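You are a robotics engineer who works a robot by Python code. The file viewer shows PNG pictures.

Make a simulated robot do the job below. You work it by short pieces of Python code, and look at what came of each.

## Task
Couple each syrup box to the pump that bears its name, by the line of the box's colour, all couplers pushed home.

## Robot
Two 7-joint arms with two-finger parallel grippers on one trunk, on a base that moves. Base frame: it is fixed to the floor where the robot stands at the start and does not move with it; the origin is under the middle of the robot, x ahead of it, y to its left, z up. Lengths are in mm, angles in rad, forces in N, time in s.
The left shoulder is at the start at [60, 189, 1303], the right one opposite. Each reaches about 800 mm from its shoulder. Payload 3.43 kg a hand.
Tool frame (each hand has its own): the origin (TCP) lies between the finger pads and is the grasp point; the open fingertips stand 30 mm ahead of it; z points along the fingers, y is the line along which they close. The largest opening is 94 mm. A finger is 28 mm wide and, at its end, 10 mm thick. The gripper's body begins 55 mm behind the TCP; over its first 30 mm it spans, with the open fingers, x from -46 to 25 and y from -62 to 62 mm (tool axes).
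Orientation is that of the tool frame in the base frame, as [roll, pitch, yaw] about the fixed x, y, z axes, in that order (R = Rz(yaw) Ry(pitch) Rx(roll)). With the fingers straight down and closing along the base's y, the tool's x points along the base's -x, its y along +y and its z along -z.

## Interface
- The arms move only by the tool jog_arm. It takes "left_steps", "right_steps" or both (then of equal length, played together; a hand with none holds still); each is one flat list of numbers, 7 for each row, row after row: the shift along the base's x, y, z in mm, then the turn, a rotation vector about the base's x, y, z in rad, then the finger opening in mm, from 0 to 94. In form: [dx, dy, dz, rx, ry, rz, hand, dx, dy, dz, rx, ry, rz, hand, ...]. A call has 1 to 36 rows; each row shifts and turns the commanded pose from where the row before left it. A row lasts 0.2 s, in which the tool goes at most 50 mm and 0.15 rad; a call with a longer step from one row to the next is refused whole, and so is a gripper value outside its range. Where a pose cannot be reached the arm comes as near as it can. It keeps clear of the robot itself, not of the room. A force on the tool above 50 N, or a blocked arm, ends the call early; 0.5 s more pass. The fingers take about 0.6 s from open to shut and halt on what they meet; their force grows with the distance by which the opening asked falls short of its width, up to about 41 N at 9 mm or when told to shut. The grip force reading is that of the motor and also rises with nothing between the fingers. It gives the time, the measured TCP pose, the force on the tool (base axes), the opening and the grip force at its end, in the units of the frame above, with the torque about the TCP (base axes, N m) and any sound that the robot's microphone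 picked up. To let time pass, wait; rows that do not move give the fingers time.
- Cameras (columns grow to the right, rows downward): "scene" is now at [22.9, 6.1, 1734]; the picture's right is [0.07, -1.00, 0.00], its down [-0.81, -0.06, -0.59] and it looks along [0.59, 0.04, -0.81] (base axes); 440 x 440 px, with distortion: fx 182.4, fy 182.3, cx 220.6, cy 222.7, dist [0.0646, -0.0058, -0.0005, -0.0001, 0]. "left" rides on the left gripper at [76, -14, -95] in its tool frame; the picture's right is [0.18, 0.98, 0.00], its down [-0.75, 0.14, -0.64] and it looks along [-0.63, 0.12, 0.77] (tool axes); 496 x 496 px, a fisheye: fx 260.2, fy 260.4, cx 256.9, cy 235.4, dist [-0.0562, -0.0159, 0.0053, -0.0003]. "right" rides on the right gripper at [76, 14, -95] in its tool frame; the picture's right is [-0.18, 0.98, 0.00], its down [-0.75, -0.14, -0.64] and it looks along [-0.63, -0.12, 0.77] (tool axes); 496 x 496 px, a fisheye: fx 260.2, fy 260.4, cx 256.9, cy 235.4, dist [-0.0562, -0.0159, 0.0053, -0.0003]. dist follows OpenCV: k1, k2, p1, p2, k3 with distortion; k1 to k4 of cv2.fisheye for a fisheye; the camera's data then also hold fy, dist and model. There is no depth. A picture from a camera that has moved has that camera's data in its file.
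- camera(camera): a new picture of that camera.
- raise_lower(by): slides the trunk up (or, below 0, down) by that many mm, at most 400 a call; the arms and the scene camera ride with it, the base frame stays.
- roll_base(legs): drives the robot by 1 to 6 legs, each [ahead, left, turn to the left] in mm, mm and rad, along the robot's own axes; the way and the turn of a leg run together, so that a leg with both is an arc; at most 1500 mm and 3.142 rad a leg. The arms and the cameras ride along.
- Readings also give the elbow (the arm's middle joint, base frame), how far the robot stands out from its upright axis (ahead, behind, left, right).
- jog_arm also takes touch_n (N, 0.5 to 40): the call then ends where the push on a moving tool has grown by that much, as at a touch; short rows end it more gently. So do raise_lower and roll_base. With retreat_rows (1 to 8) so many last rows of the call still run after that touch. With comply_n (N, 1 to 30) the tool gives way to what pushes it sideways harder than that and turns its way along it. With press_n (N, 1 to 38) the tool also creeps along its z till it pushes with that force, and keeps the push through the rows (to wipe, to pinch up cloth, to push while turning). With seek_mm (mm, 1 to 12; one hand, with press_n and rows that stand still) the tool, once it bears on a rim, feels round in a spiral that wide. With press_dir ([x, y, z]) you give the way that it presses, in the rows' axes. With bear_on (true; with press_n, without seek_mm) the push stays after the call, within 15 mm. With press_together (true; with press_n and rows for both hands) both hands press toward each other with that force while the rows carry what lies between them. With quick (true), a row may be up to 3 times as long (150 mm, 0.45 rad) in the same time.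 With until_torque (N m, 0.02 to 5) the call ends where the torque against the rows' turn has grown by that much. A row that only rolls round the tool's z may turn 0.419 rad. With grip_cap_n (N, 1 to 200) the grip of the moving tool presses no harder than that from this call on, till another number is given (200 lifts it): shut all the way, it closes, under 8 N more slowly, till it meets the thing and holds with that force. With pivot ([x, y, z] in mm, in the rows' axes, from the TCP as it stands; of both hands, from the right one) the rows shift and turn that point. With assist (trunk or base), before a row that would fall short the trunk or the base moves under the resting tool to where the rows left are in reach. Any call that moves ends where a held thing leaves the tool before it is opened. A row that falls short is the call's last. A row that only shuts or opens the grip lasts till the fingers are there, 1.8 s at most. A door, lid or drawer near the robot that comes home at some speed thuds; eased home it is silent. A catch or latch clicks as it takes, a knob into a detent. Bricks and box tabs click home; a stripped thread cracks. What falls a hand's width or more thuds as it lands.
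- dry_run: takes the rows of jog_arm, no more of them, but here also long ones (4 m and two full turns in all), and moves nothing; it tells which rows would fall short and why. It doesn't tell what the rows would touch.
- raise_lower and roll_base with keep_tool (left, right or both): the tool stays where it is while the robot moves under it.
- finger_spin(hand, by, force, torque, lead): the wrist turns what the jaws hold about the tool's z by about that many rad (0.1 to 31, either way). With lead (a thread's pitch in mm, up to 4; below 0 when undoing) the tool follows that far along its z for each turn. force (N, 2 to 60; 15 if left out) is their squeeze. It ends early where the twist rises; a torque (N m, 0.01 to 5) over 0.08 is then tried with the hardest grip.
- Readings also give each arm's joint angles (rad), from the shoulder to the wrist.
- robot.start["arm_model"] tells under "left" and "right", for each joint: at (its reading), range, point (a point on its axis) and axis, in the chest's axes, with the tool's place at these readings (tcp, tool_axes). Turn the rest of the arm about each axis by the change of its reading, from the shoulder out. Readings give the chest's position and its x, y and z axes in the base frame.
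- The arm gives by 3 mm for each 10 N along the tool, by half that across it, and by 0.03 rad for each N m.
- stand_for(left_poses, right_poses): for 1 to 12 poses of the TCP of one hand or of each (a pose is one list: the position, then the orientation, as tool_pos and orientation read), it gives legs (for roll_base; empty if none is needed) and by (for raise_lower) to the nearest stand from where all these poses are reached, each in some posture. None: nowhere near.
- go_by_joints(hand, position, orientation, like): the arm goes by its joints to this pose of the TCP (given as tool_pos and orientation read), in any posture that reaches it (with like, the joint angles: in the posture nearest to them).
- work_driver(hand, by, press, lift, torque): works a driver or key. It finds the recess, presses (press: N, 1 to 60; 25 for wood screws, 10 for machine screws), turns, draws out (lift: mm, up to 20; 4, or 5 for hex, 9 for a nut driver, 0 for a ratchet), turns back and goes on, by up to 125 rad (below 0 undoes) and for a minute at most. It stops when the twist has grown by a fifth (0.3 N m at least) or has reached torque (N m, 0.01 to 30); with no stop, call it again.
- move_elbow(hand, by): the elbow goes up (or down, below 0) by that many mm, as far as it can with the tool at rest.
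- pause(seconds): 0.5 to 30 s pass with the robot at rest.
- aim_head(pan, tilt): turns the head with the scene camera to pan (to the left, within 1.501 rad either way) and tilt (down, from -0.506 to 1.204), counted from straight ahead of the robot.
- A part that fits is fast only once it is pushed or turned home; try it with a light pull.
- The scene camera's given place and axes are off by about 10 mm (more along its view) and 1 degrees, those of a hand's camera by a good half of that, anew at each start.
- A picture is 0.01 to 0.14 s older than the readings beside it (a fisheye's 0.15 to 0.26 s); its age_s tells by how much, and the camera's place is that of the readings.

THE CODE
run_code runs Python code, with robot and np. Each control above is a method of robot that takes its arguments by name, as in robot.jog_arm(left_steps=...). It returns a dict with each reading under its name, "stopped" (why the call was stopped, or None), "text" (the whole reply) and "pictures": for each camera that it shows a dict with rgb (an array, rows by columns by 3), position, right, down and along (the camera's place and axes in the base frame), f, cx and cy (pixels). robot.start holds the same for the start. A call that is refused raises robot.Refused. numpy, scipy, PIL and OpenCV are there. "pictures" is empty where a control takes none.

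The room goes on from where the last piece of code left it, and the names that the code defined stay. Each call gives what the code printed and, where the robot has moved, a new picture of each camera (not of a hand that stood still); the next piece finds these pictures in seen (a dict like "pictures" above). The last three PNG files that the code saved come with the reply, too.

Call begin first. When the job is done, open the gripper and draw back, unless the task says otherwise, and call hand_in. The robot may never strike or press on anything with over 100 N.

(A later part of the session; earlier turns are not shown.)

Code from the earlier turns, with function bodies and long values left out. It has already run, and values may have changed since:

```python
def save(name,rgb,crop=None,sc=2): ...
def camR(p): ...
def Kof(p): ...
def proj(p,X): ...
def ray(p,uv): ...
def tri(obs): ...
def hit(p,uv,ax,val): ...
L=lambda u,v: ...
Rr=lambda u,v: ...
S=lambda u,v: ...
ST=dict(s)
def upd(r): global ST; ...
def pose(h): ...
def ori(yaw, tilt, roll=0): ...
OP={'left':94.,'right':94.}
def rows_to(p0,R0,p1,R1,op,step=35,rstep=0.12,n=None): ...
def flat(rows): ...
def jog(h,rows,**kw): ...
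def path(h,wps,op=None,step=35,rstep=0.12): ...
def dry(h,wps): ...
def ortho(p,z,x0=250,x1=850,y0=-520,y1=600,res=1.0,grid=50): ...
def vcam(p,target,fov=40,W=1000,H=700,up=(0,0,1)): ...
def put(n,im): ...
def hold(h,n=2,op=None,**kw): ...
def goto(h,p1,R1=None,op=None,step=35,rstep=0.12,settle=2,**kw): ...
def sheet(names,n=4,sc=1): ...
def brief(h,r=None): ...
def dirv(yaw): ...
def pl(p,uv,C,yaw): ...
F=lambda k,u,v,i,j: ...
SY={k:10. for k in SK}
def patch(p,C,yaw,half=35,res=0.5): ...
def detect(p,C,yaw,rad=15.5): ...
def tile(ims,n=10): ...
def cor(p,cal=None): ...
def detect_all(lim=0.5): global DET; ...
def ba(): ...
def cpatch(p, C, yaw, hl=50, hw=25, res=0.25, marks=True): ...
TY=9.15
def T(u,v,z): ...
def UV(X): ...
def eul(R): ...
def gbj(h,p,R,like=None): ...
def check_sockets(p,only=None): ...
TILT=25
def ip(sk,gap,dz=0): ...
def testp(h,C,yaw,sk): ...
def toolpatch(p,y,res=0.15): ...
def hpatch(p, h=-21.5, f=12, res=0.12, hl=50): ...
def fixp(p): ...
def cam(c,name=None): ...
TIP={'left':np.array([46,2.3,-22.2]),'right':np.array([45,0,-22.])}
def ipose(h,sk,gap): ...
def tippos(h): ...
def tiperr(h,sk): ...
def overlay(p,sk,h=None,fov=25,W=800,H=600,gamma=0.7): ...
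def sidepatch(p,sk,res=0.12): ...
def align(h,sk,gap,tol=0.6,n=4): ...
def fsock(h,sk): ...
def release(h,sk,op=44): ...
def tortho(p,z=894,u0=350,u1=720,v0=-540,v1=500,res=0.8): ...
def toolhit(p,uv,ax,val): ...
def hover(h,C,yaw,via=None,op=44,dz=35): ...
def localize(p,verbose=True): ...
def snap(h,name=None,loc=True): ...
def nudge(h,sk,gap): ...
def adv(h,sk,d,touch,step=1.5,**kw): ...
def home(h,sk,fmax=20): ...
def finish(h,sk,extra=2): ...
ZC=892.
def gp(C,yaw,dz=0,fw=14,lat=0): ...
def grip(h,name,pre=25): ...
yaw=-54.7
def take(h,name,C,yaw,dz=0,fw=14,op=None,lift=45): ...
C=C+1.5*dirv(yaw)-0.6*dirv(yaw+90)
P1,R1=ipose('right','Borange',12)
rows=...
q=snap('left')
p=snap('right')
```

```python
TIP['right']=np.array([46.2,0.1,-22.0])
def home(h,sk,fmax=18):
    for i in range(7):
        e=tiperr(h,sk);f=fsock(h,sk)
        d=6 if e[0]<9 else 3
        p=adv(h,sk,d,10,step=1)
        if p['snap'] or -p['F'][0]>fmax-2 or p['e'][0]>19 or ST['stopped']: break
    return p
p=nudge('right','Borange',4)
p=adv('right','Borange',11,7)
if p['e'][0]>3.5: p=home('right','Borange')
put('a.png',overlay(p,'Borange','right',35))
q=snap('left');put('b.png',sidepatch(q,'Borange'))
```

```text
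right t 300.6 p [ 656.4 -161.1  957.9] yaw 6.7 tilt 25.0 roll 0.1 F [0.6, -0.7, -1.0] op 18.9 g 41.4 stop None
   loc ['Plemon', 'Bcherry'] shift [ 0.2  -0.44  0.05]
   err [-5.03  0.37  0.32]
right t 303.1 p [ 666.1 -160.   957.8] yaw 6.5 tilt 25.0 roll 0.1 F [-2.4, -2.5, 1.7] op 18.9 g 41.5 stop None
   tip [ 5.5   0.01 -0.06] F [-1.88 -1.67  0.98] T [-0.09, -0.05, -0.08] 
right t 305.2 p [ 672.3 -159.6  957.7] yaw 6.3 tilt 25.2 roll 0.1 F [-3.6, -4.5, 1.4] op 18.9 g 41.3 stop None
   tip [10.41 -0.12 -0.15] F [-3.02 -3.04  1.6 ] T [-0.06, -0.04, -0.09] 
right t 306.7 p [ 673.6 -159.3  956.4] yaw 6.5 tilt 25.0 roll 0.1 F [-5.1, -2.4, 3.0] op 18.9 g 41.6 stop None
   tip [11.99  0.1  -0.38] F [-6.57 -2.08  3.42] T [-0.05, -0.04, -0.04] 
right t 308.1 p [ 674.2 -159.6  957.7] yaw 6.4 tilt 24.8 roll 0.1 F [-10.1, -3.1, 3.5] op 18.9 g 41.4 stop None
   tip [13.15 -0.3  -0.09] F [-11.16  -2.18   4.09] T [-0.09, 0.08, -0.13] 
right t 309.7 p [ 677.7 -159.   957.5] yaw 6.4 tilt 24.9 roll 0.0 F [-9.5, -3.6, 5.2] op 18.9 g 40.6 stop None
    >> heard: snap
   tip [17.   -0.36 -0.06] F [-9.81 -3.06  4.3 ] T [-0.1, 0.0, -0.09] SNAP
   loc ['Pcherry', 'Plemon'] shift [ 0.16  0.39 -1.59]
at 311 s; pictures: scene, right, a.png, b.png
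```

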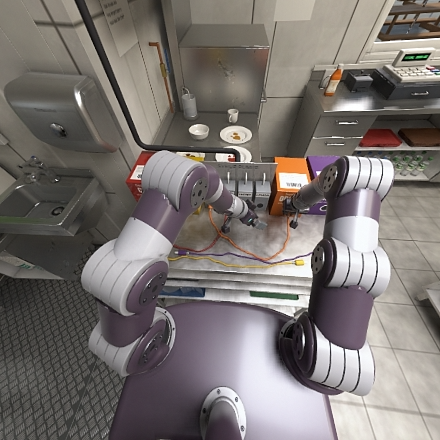

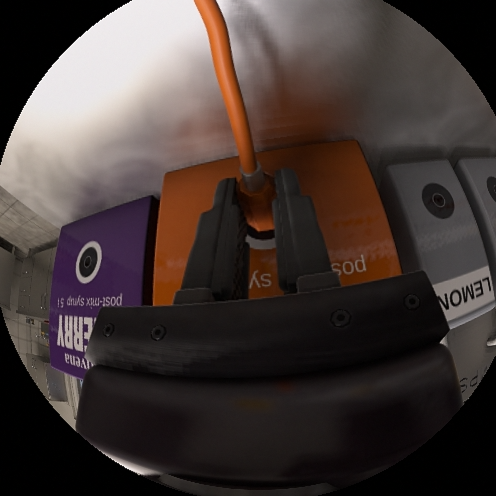

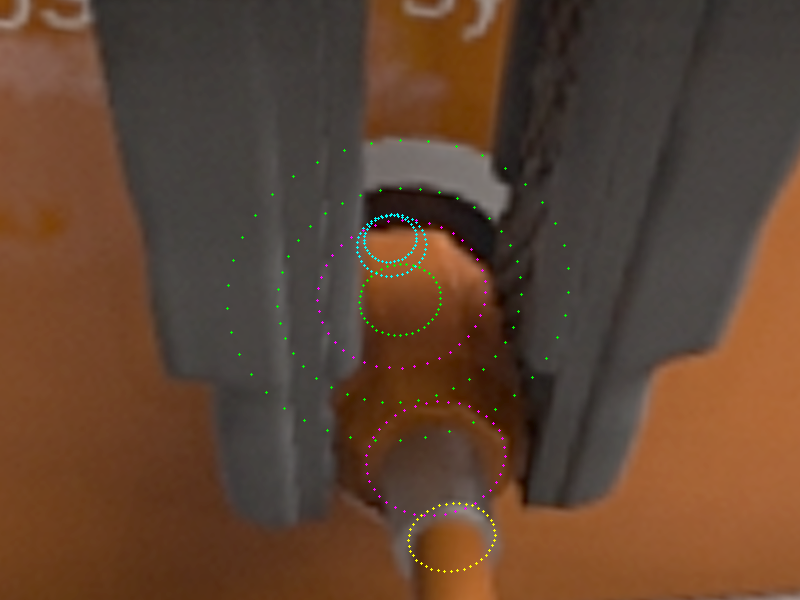

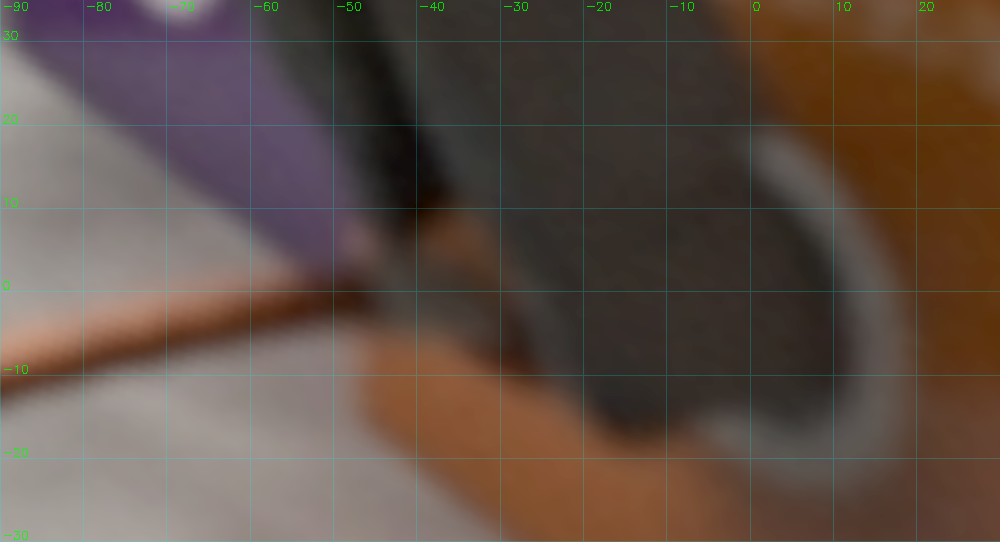

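```python
finish('right','Borange',2)
release('right','Borange',40)
q=snap('left');put('b.png',sidepatch(q,'Borange'))
jog('left',path('left',[(T(520,50,1080),ori(-30,30)),(T(500,230,1080),ori(10,10))],op=94)+[[0]*6+[94]]*2)
goto('right',T(480,-400,1050),ori(10,5),op=94)
q=snap('right');put('a.png',tortho(q,892,u0=350,u1=690,v0=-560,v1=-100,res=0.4))
```

```text
right t 311.6 p [ 678.1 -159.1  957.7] yaw 6.5 tilt 24.6 roll 0.2 F [-12.0, -2.7, 3.0] op 18.9 g 41.6 stop None
   tip [17.1  -0.19 -0.25] F [-13.43  -1.03   4.77] T [-0.05, 0.16, -0.03] 
right t 313.5 p [ 677.8 -159.   957.3] yaw 6.3 tilt 25.3 roll -0.0 F [1.8, -2.7, 1.6] op 18.9 g 40.7 stop None
   tip [17.45 -0.04 -0.22] F [ 1.6  -2.34  1.63] T [-0.08, -0.04, -0.06] 
right t 314.6 p [ 677.7 -159.   957.2] yaw 6.3 tilt 25.4 roll -0.0 F [2.6, -2.6, 2.1] op 18.9 g 41.1 stop None
   tip [17.06 -0.08  0.05] F [ 3.98 -2.2   1.43] T [-0.06, -0.11, -0.06] 
right t 315.8 p [ 677.8 -159.   957.3] yaw 6.4 tilt 25.3 roll 0.0 F [1.2, -1.9, -0.1] op 18.9 g 40.8 stop None
   tip [17.34 -0.26 -0.13] F [ 0.61 -2.62  0.62] T [-0.07, -0.05, -0.11] 
right t 317.4 p [ 677.6 -157.7  957. ] yaw 6.4 tilt 25.2 roll 0.1 F [-0.2, 0.2, -0.6] op 39.8 g 0.1 stop None
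right t 319.3 p [ 635.6 -162.  1014.2] yaw 6.4 tilt 25.2 roll 0.1 F [0.2, 0.0, -0.3] op 39.8 g 0.0 stop None
   loc ['Pcherry', 'Plemon'] shift [ 0.61 -1.68  0.22]
left t 323.5 p [ 462.8  304.4 1079.8] yaw 9.8 tilt 10.2 roll -0.0 F [-0.2, 0.2, -1.0] op 93.8 g 0.0 stop None
right t 325.3 p [ 538.7 -322.2 1050.9] yaw 10.0 tilt 5.0 roll 0.4 F [-0.1, -0.2, 0.1] op 93.8 g 0.0 stop None
   loc ['Bcherry'] shift [-0.12  0.45 -0.38]
at 326 s; pictures: scene, right, left, b.png, a.png
```

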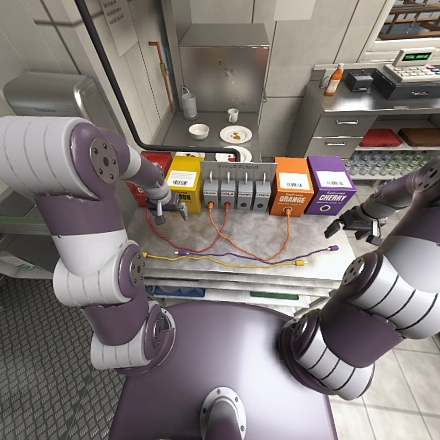

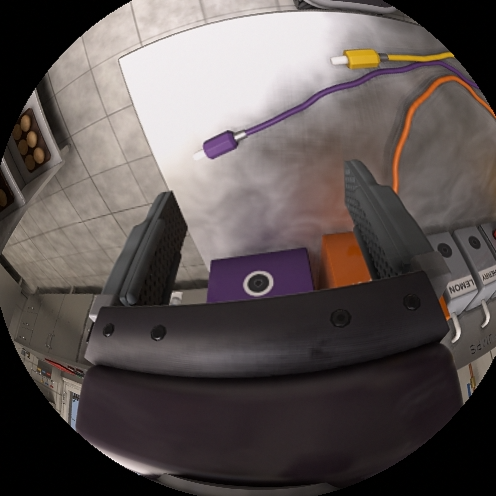

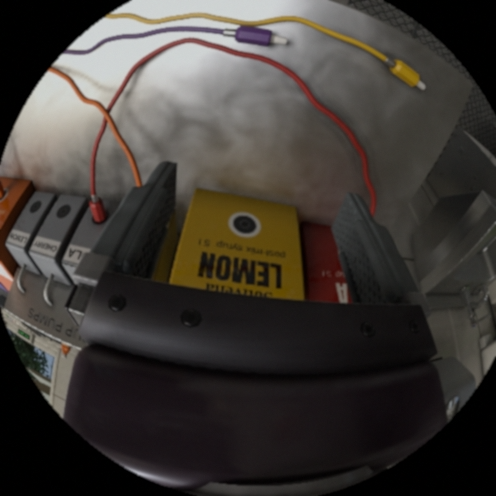

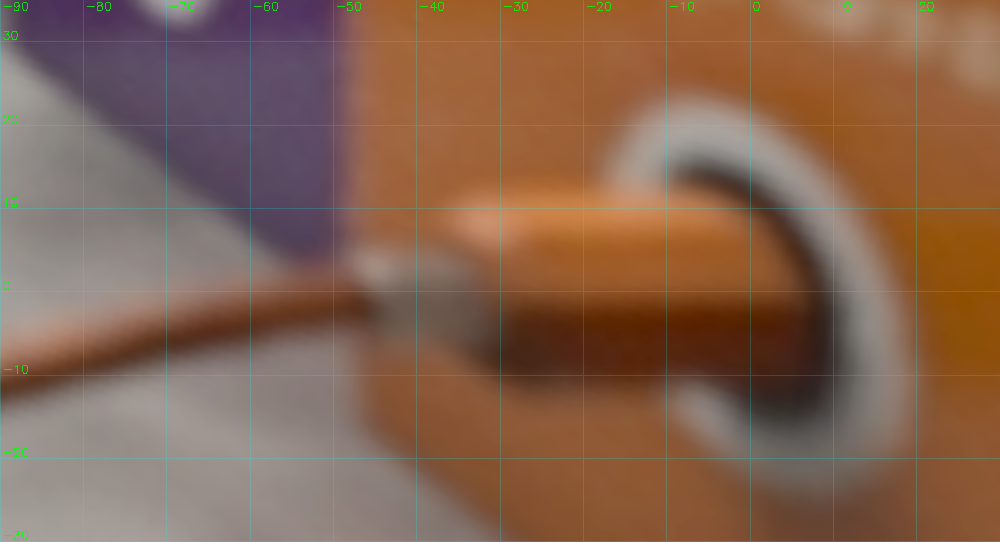

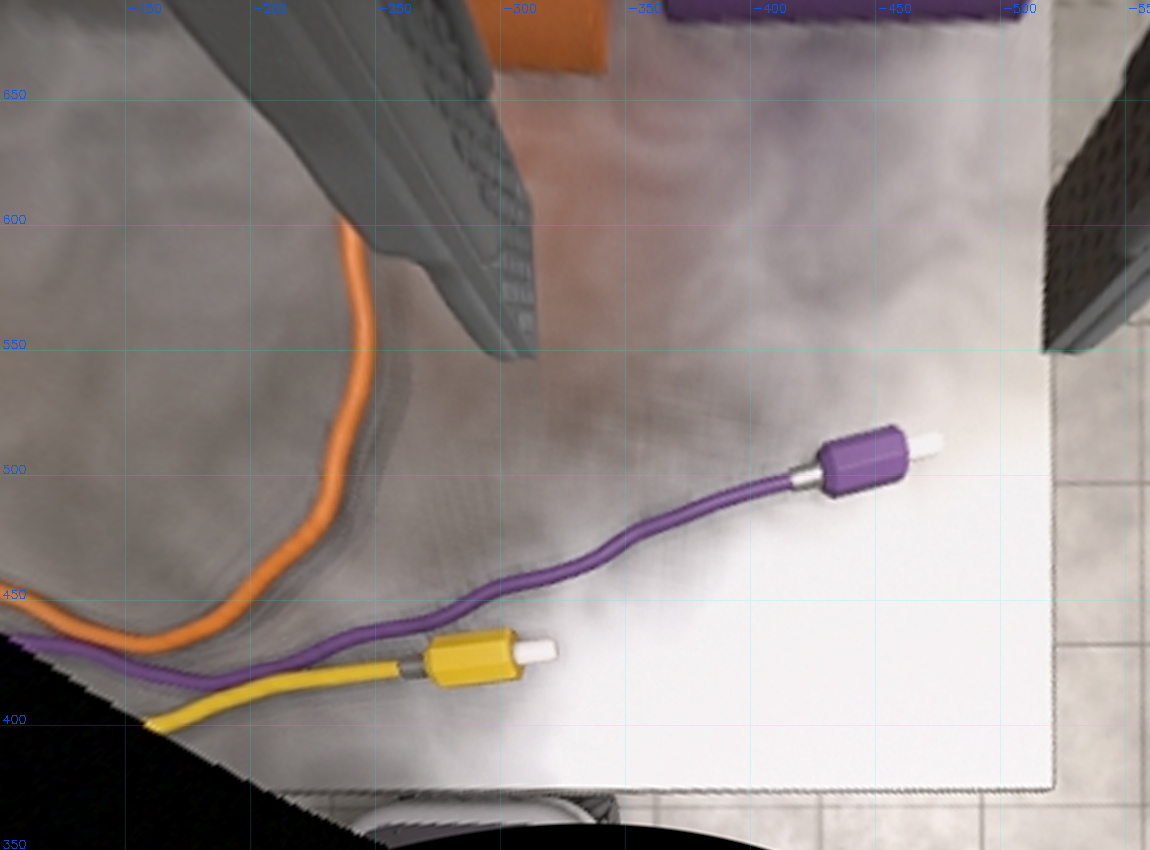

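```python
C=T(505.5,-446,ZC);yaw=-66.8
p=hover('right',C,yaw,via=[(T(490,-410,1050),ori(-35,15))])
```

```text
right t 329.5 p [ 560.5 -336.6  951.3] yaw -66.8 tilt 25.0 roll -0.2 F [-0.5, -0.5, 0.2] op 43.7 g 0.1 stop None
   loc ['Bcherry'] shift [-0.29 -1.18  0.29]
at 330 s; pictures: scene, right, a.png
```

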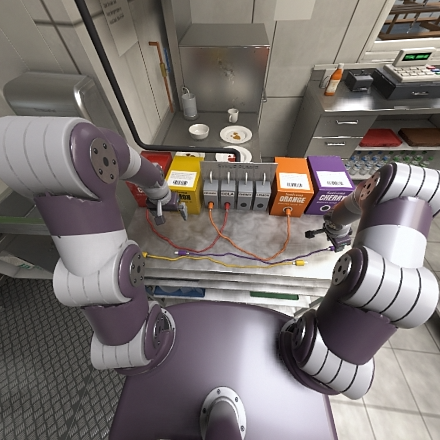

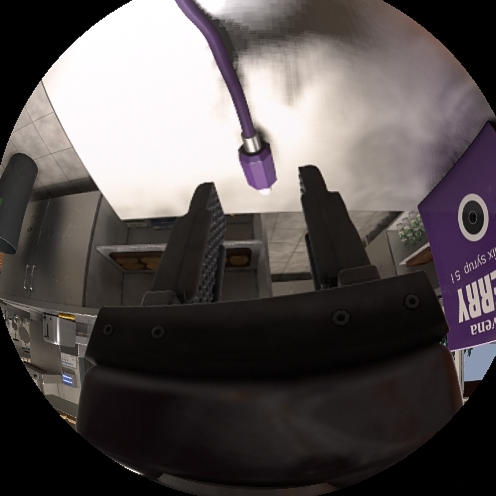

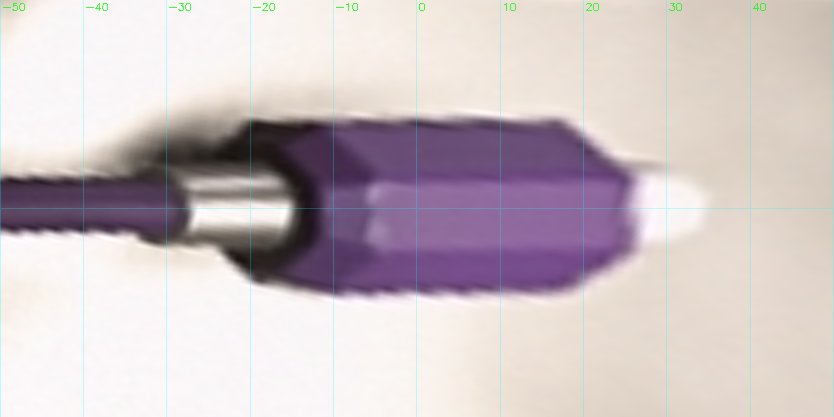

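```python
C=C+0.3*dirv(yaw)+0.2*dirv(yaw+90)
hh=take('right','purpleR',C,yaw)
```

```text
right t 331.4 p [ 562.7 -347.9  925.2] yaw -66.8 tilt 24.9 roll -0.2 F [0.3, 0.5, 0.0] op 43.7 g 0.1 stop None
   loc [] shift [-0.02 -0.54 -0.03]
right t 333.6 p [ 565.9 -348.5  917. ] yaw -66.8 tilt 25.0 roll 0.3 F [0.9, -0.9, 0.4] op 43.7 g 0.1 stop None
   loc [] shift [ 0.61 -0.36 -0.09]
at [ 564.69 -348.13  917.23] aim [ 564.5  -347.39  915.3 ]
right t 335.8 p [ 565.6 -348.   916.3] yaw -66.7 tilt 24.9 roll 0.2 F [0.5, 0.4, 0.0] op 19.2 g 40.6 stop None
   loc [] shift [-0.33 -0.01 -0.2 ]
grasp [ 566.07 -347.91  916.58]
right t 337.7 p [ 564.9 -349.   960. ] yaw -66.7 tilt 24.9 roll 0.1 F [0.9, 0.5, -0.8] op 19.2 g 41.2 stop None
   loc ['Bcherry'] shift [ 0.01 -0.12  0.08]
h -25.602676394297987
at 338 s; pictures: scene, right, a.png
```

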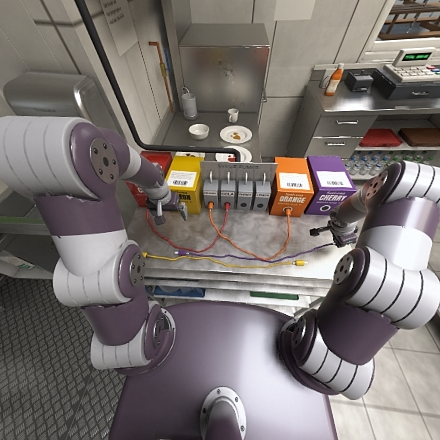

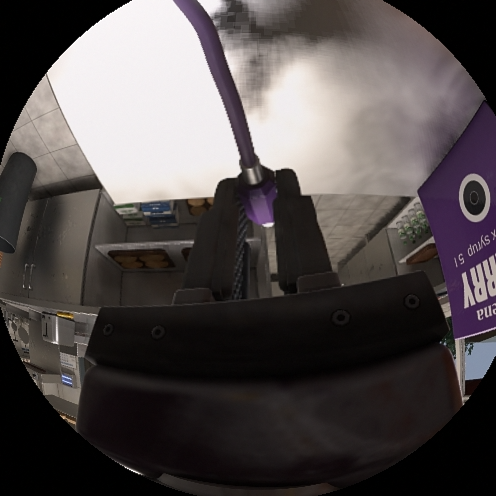

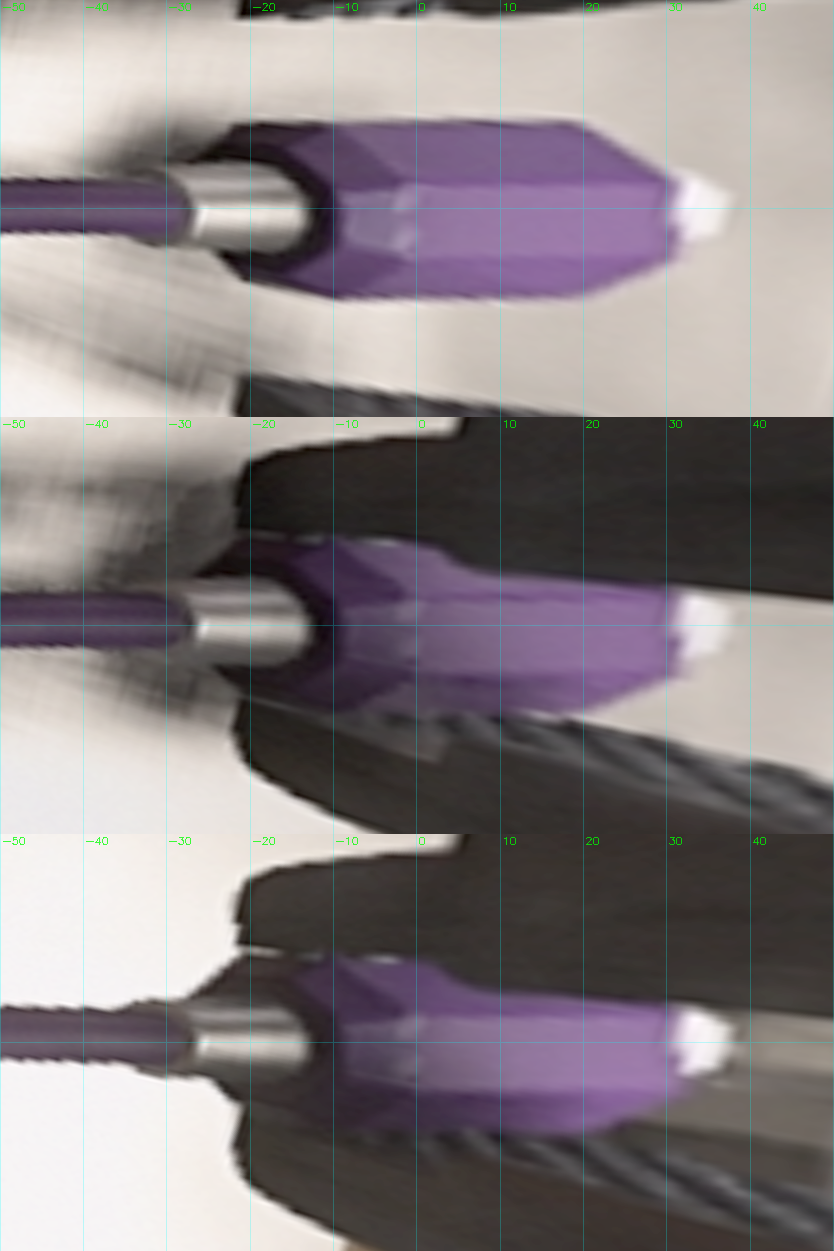

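```python
TIP['right']=np.array([43.6,0.1,-25.3])
P1,R1=ipose('right','Bcherry',12)
rows=path('right',[(T(545,-500,962),ori(-55,TILT)),(T(600,-530,962),ori(-25,TILT)),(T(615,-470,962),ori(0,TILT)),(P1,R1)],step=15,rstep=0.09)
r=robot.dry_run(right_steps=flat(rows[:36]));print(r['text'][:300],len(rows))
jog('right',rows+[[0]*7]*2)
p=snap('right');print(tiperr('right','Bcherry'))
put('c.png',tortho(cam('scene'),892,u0=300))
put('a.png',overlay(p,'Bcherry','right',35))
```

```text
every row is in reach 20
right t 343.1 p [ 698.1 -330.   960.9] yaw 9.7 tilt 25.5 roll 0.0 F [-0.3, -1.2, -0.3] op 19.2 g 41.0 stop None
   loc [] shift [0.12 0.19 0.01]
[-10.72   2.12   0.27]
at 344 s; pictures: scene, right, c.png, a.png
```

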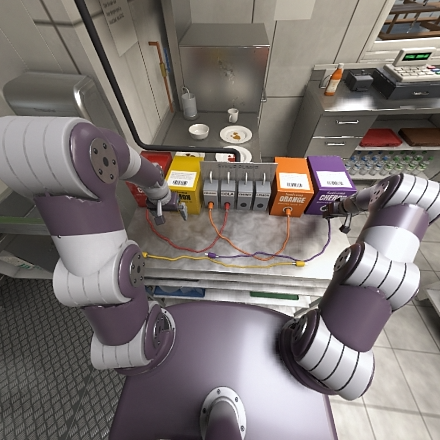

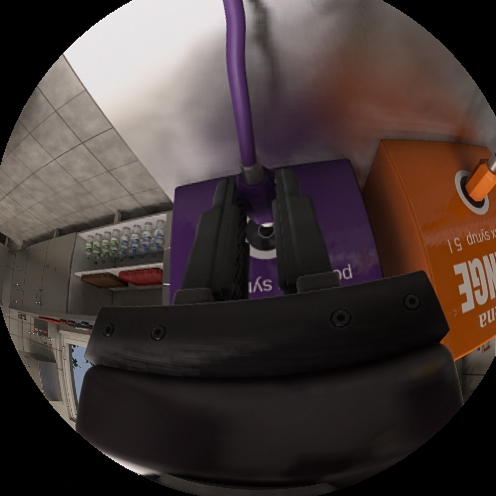

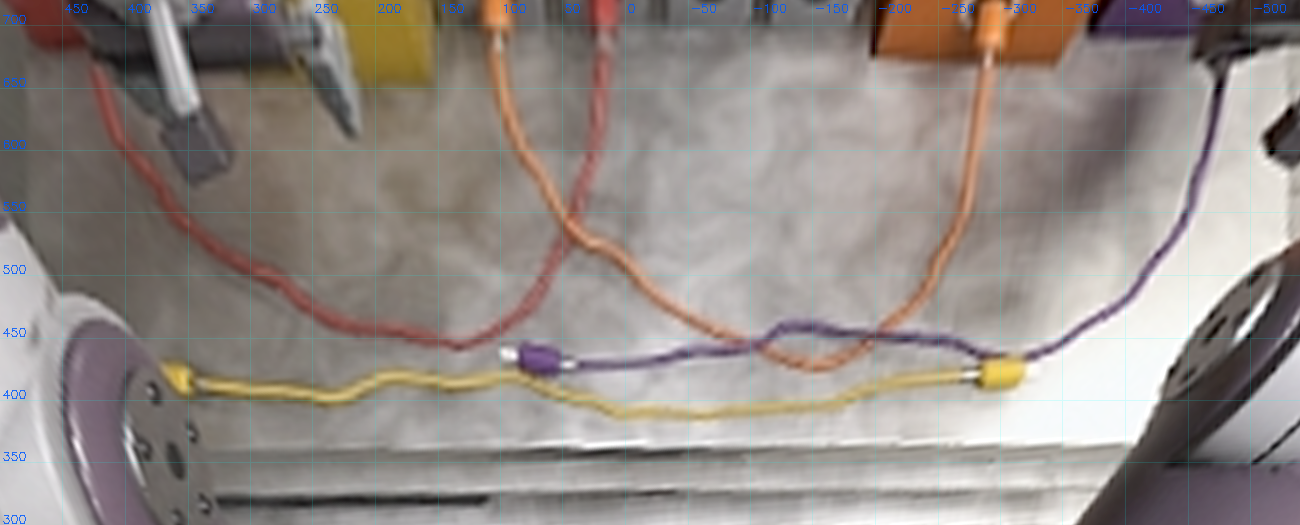

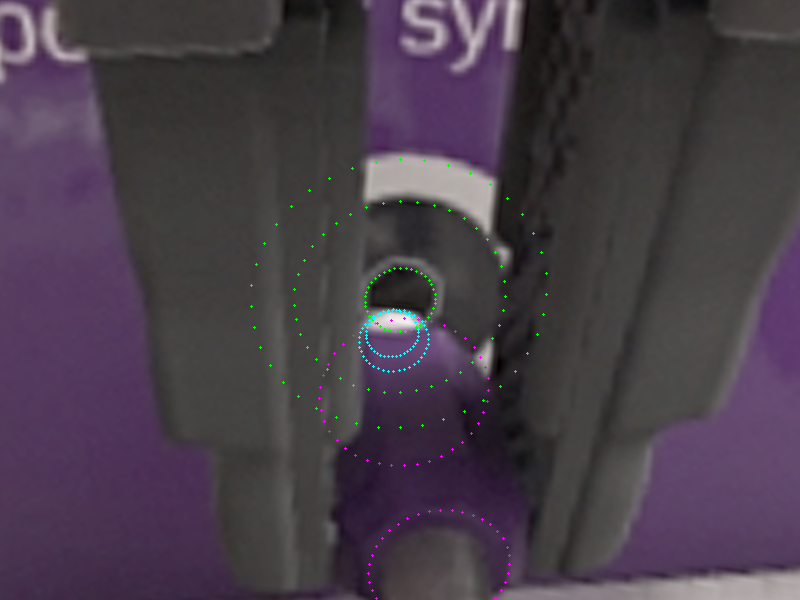

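```python
TIP['right']=np.array([43.6,0.4,-25.6])
p=nudge('right','Bcherry',4)
put('a.png',overlay(p,'Bcherry','right',35))
```

```text
right t 344.9 p [ 704.7 -332.4  959.8] yaw 9.7 tilt 25.5 roll 0.0 F [0.3, -0.2, 0.6] op 19.2 g 41.3 stop None
   loc [] shift [ 0.17  0.21 -0.11]
   err [-4.69 -1.16 -1.08]
at 345 s; pictures: scene, right, a.png
```

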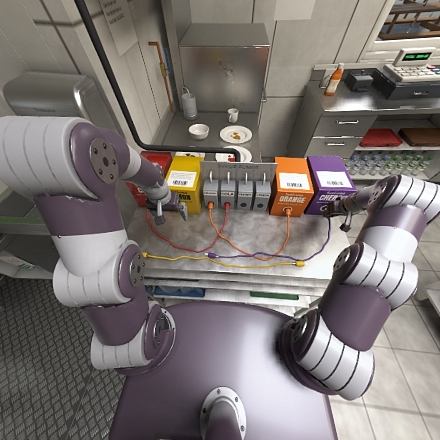

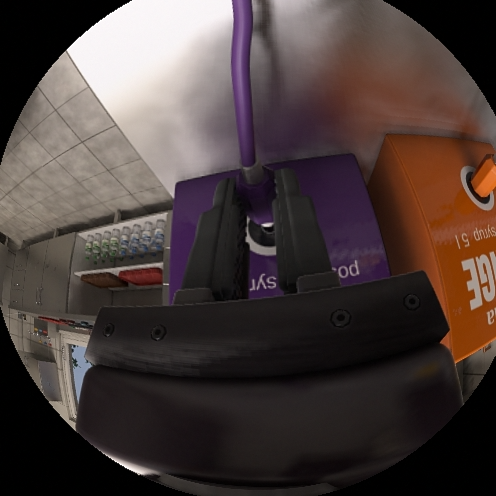

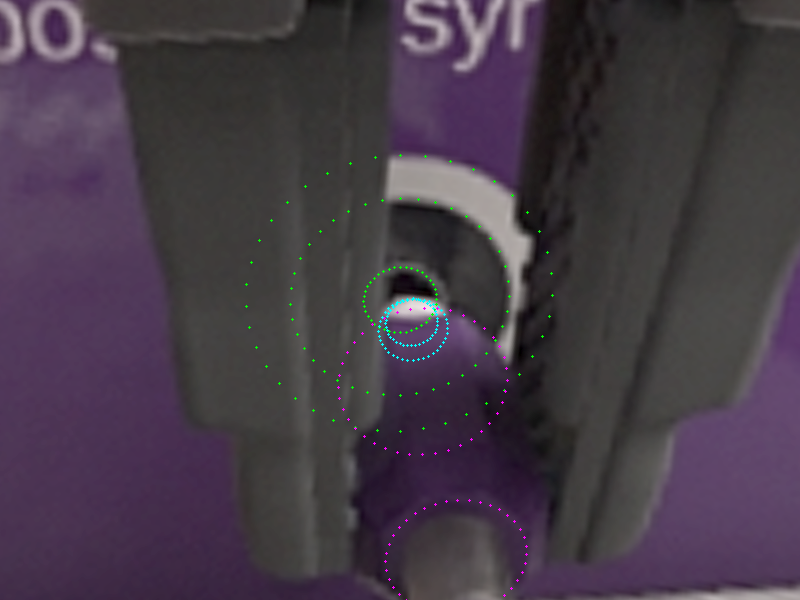

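```python
d=0.5*dirv(SY['Bcherry']+90)+[0,0,0.7]
jog('right',[[*d,0,0,0,0]]+[[0]*7])
p=adv('right','Bcherry',11,7)
if p['e'][0]>3.5: p=home('right','Bcherry')
put('a.png',overlay(p,'Bcherry','right',35))
```

```text
right t 345.9 p [ 704.6 -331.   960.7] yaw 9.8 tilt 25.5 roll 0.1 F [-0.3, -0.4, -1.1] op 19.2 g 41.6 stop None
right t 347.7 p [ 713.9 -330.3  961.5] yaw 9.8 tilt 25.3 roll 0.1 F [-3.8, 0.5, -1.4] op 19.2 g 41.2 stop None
   tip [5.14 0.18 0.23] F [-2.86  1.52 -1.44] T [0.02, 0.13, 0.05] 
right t 349.8 p [ 718.9 -329.2  962. ] yaw 9.7 tilt 25.2 roll 0.0 F [-5.6, -1.4, -0.6] op 19.2 g 41.2 stop None
   tip [11.   -0.55  0.72] F [-5.36  1.13  0.97] T [0.01, 0.12, 0.08] 
right t 351.3 p [ 720.4 -328.9  961.5] yaw 9.8 tilt 24.6 roll 0.2 F [-11.3, 0.4, 0.4] op 19.2 g 41.1 stop None
   tip [11.83 -0.19  0.26] F [-10.76   1.38   0.91] T [-0.01, 0.23, 0.03] 
right t 352.9 p [ 724.4 -328.6  961.4] yaw 9.7 tilt 24.7 roll 0.2 F [-9.9, -1.1, 2.2] op 19.2 g 40.8 stop None
    >> heard: snap
   tip [15.48 -0.54 -0.02] F [-9.66  1.18  0.94] T [-0.02, 0.16, 0.05] SNAP
at 353 s; pictures: scene, right, a.png
```

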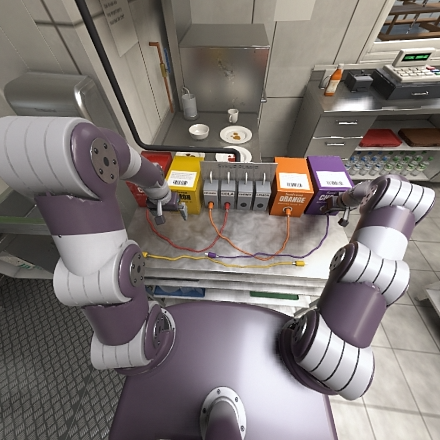

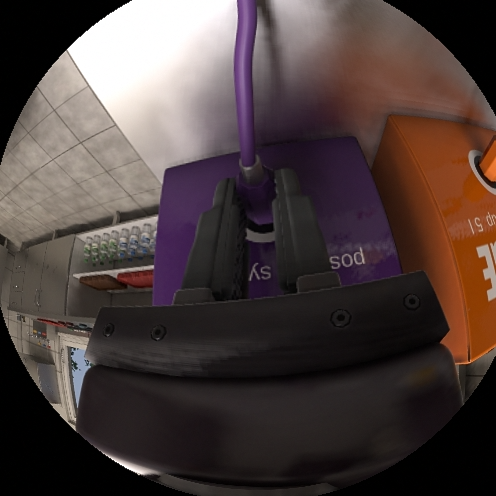

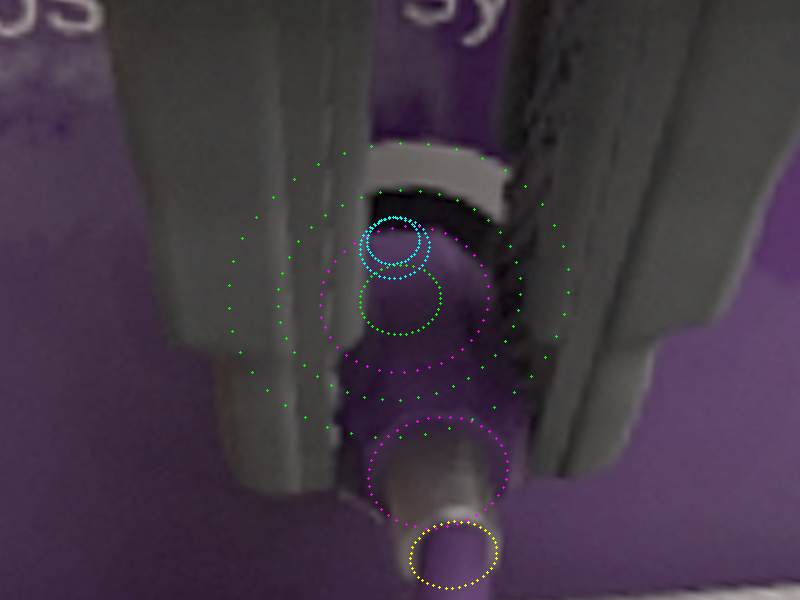

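```python
finish('right','Bcherry',2.5)
release('right','Bcherry',40)
goto('right',T(590,-400,1030),ori(-35,25),op=94)
q=snap('right');put('b.png',sidepatch(q,'Bcherry'))
goto('right',T(480,-250,1080),ori(10,5))
goto('left',T(470,70,1050),ori(10,5))
q=snap('right');p=snap('left')
put('a.png',tortho(q,892,u0=350,u1=600,v0=-450,v1=0,res=0.4));put('c.png',tortho(p,892,u0=350,u1=600,v0=-200,v1=250,res=0.4))
```

```text
right t 354.3 p [ 725.7 -329.2  962. ] yaw 9.7 tilt 24.6 roll 0.2 F [-11.5, -0.7, 2.5] op 19.2 g 40.9 stop None
   tip [15.6  -1.22  0.44] F [-11.7    1.18   2.17] T [-0.03, 0.22, 0.0] 
right t 356.2 p [ 725.5 -329.1  961.8] yaw 9.7 tilt 25.0 roll 0.2 F [1.2, 0.6, -2.6] op 19.2 g 40.6 stop None
   tip [16.05 -0.39  0.49] F [ 2.46 -0.18 -2.29] T [0.01, 0.01, 0.02] 
right t 357.3 p [ 725.5 -329.2  961.7] yaw 9.7 tilt 25.1 roll 0.2 F [-0.3, 1.4, -2.3] op 19.2 g 40.9 stop None
   tip [15.7  -0.9   0.16] F [ 0.21  2.39 -2.19] T [0.07, 0.02, 0.05] 
right t 359.5 p [ 725.2 -328.5  963.5] yaw 9.8 tilt 25.0 roll 0.3 F [-0.8, 0.4, -0.3] op 40.0 g 0.2 stop None
right t 361.3 p [ 683.8 -335.3 1020.4] yaw 9.7 tilt 25.2 roll 0.1 F [0.4, -0.2, 0.2] op 40.0 g 0.0 stop None
right t 363.1 p [ 644.8 -302.2 1029.5] yaw -35.2 tilt 25.2 roll 0.2 F [0.2, 0.3, 0.3] op 93.8 g 0.0 stop None
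   loc [] shift [-0.07 -0.33 -0.43]
right t 366.5 p [ 512.2 -171.6 1078.9] yaw 9.9 tilt 4.9 roll -0.2 F [-0.2, -0.2, -0.7] op 93.8 g 0.0 stop None
left t 368.4 p [ 453.4  146.3 1050.5] yaw 10.1 tilt 4.8 roll 0.2 F [-1.1, 0.0, -0.7] op 93.8 g 0.0 stop None
   loc [] shift [-0.7   0.17 -0.01]
   loc [] shift [ 0.59  0.46 -0.09]
at 370 s; pictures: scene, right, left, b.png, a.png, c.png
```

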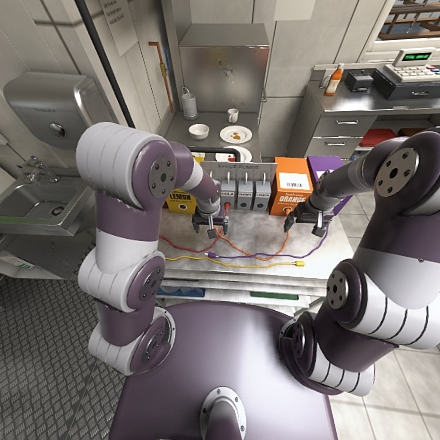

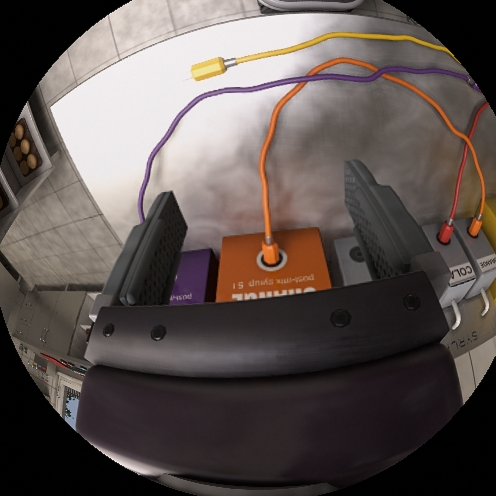

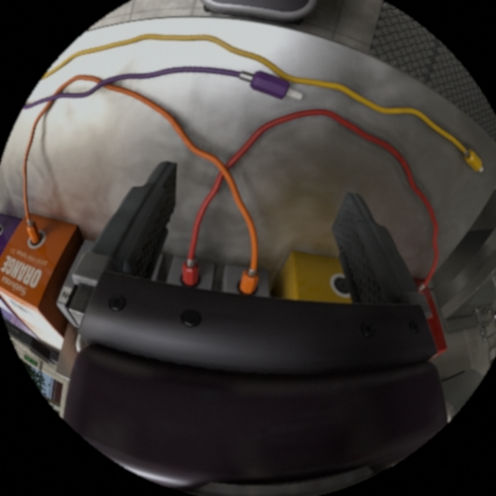

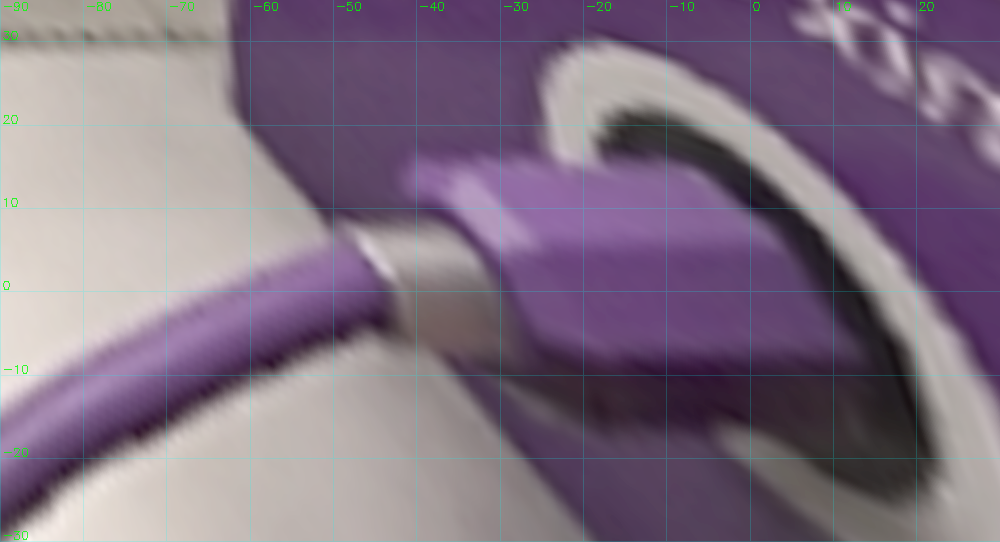

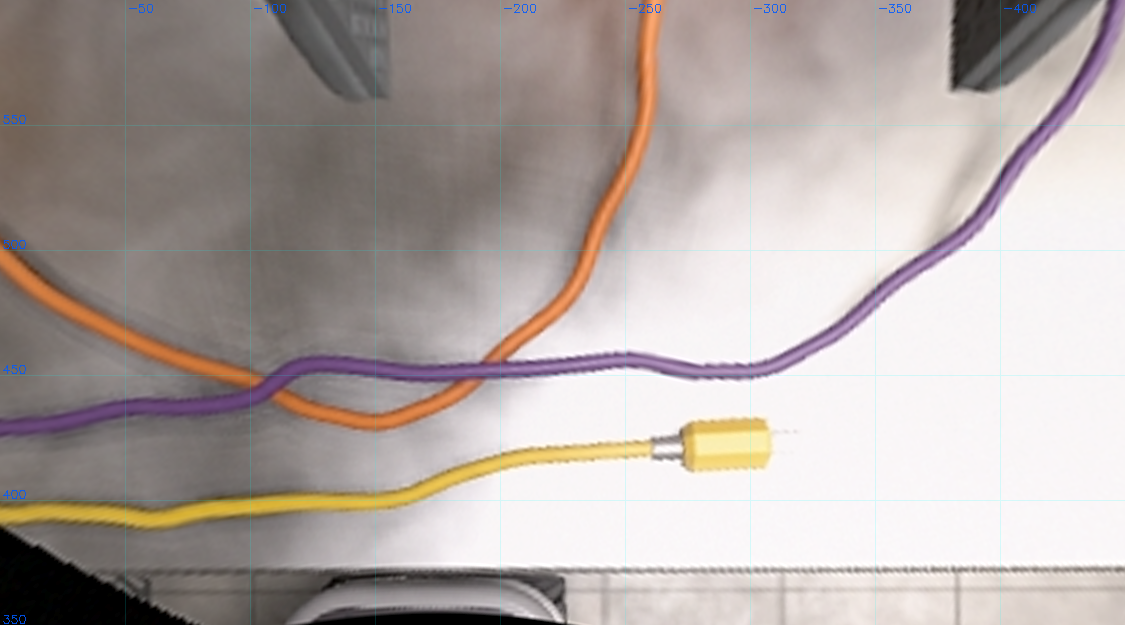

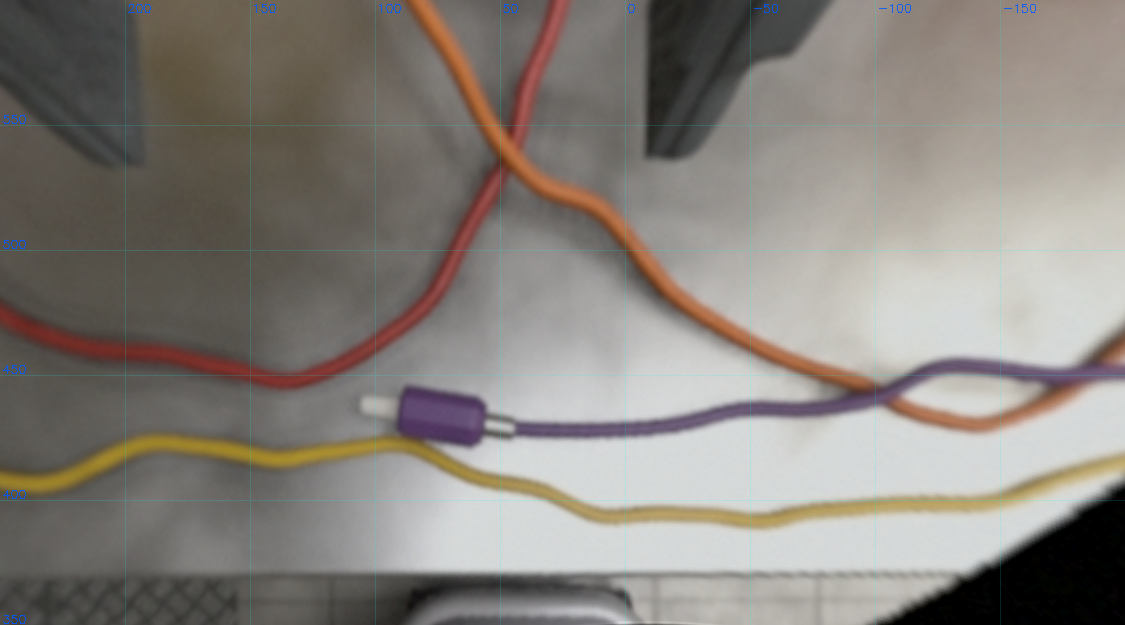

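```python
goto('right',T(500,-350,1090),ori(10,10))
C=T(433.5,74,ZC);yaw=90.9
p=hover('left',C,yaw,op=32,via=[(T(450,60,1050),ori(50,15))])
```

```text
right t 371.6 p [ 552.2 -267.  1089.5] yaw 10.1 tilt 9.7 roll 0.1 F [-0.2, 0.1, 0.4] op 93.8 g 0.1 stop None
left t 375.3 p [413.9 119.1 949.7] yaw 91.1 tilt 25.1 roll -0.1 F [-0.4, 0.5, -0.7] op 32.3 g 0.1 stop None
   loc [] shift [ 0.07  0.6  -0.35]
at 376 s; pictures: scene, right, left, a.png
```

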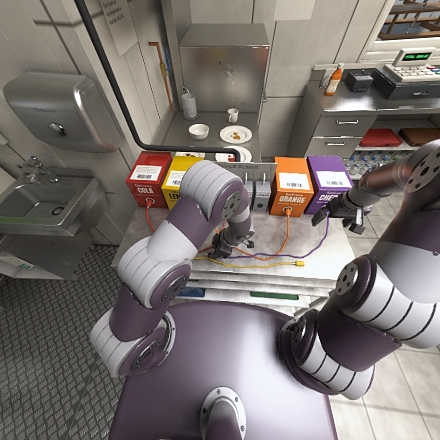

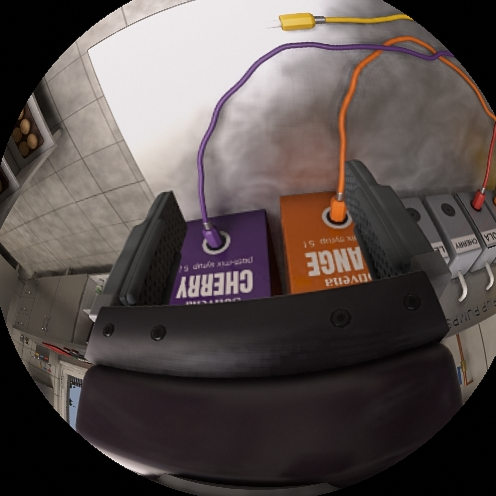

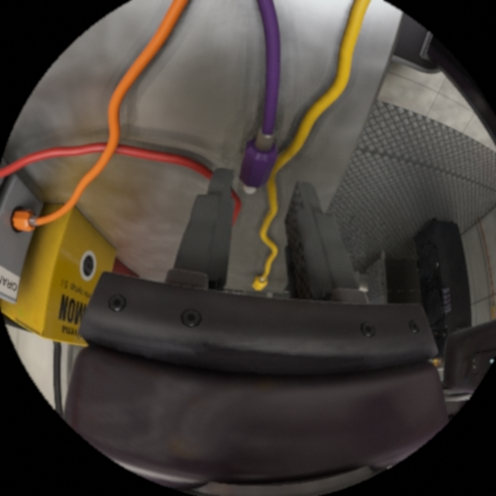

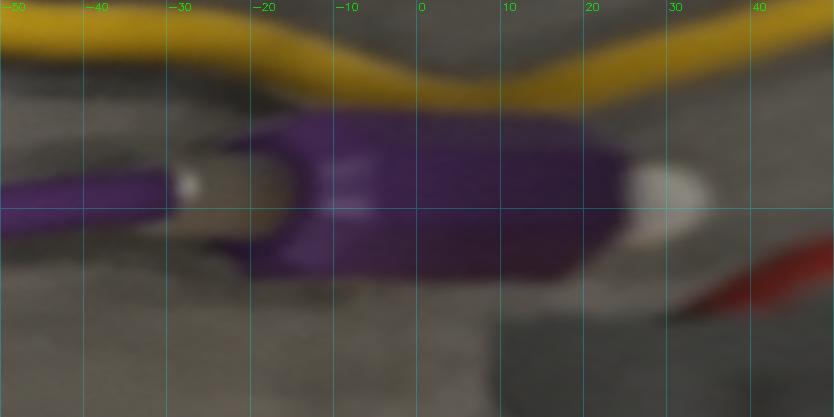

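```python
C=C+0.5*dirv(yaw)+1.5*dirv(yaw+90);yaw-=1.2
hh=take('left','purpleL',C,yaw,dz=5,fw=14,op=30)
```

```text
left t 377.0 p [417.7 128.3 929.2] yaw 89.5 tilt 25.1 roll 0.1 F [-0.9, -0.3, 0.5] op 29.8 g 0.1 stop None
   loc ['Blemon'] shift [ 0.68  0.3  -0.63]
left t 379.8 p [417.4 130.8 919.6] yaw 89.6 tilt 25.1 roll 0.1 F [-0.1, -0.6, 2.1] op 29.8 g 0.2 stop None
   loc [] shift [ 0.05  0.48 -0.4 ]
at [417.44 130.05 920.19] aim [416.84 128.46 920.3 ]
left t 382.1 p [417.1 130.7 919.6] yaw 89.7 tilt 25.0 roll 0.3 F [0.7, 0.0, 1.3] op 19.1 g 41.1 stop None
   loc [] shift [ 0.03  0.49 -0.43]
grasp [417.16 129.93 920.25]
left t 384.0 p [417.1 129.6 964.4] yaw 89.6 tilt 25.1 roll 0.2 F [0.6, -0.6, -0.6] op 19.1 g 40.9 stop None
   loc [] shift [-0.27  0.32  0.43]
h -28.920885861874467
at 385 s; pictures: scene, left, a.png
```

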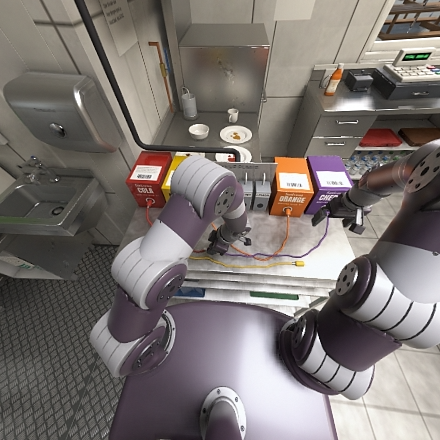

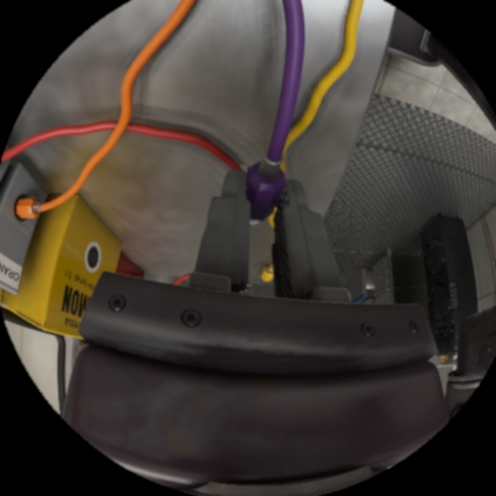

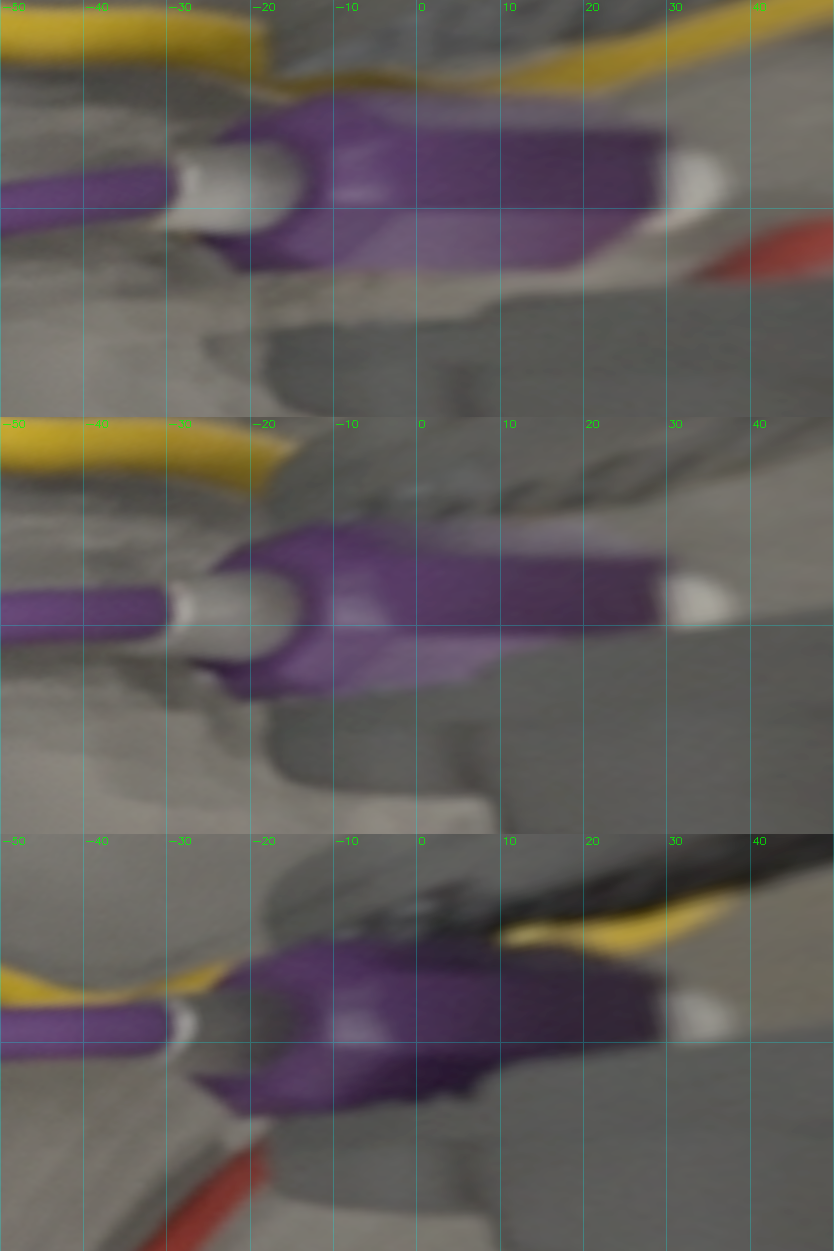

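```python
TIP['left']=np.array([44.6,2.4,-29.0])
P1,R1=ipose('left','Pcherry',12)
rows=path('left',[(T(455,45,1015),ori(75,TILT)),(T(540,-10,1020),ori(40,TILT)),(T(600,-55,1000),ori(12,TILT)),(P1,R1)],step=15,rstep=0.09)
r=robot.dry_run(left_steps=flat(rows[:36]));print(r['text'][:300],len(rows))
jog('left',rows+[[0]*7]*2)
p=snap('left');print(tiperr('left','Pcherry'))
p=nudge('left','Pcherry',6)
put('c.png',tortho(cam('scene'),892,u0=300))
goto('right',T(550,-250,1030),ori(60,42))
q=snap('right');p=snap('left');print(tiperr('left','Pcherry'))
put('a.png',overlay(p,'Pcherry','left',35));put('b.png',sidepatch(q,'Pcherry'))
```

```text
every row is in reach 21
left t 389.4 p [634.9  42.1 964.1] yaw 9.3 tilt 24.9 roll -0.1 F [1.0, -0.9, -0.1] op 19.1 g 41.6 stop None
   loc ['Plemon'] shift [ 0.55 -0.05 -0.54]
[-12.44   2.2   -0.32]
left t 390.9 p [641.3  41.9 965.5] yaw 9.2 tilt 24.7 roll -0.2 F [0.7, 0.5, -0.5] op 19.1 g 41.4 stop None
   loc ['Plemon'] shift [-0.76 -0.67 -0.7 ]
   err [-5.28  0.01  0.44]
right t 393.9 p [ 581.  -157.2 1031.7] yaw 59.9 tilt 42.2 roll -0.0 F [0.2, -0.2, -0.6] op 93.8 g 0.0 stop None
   loc ['Plemon'] shift [0.07 1.45 0.22]
   loc ['Plemon'] shift [-0.77 -0.7  -0.64]
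[-5.19 -0.03  0.4 ]
at 395 s; pictures: scene, right, left, c.png, a.png, b.png
```

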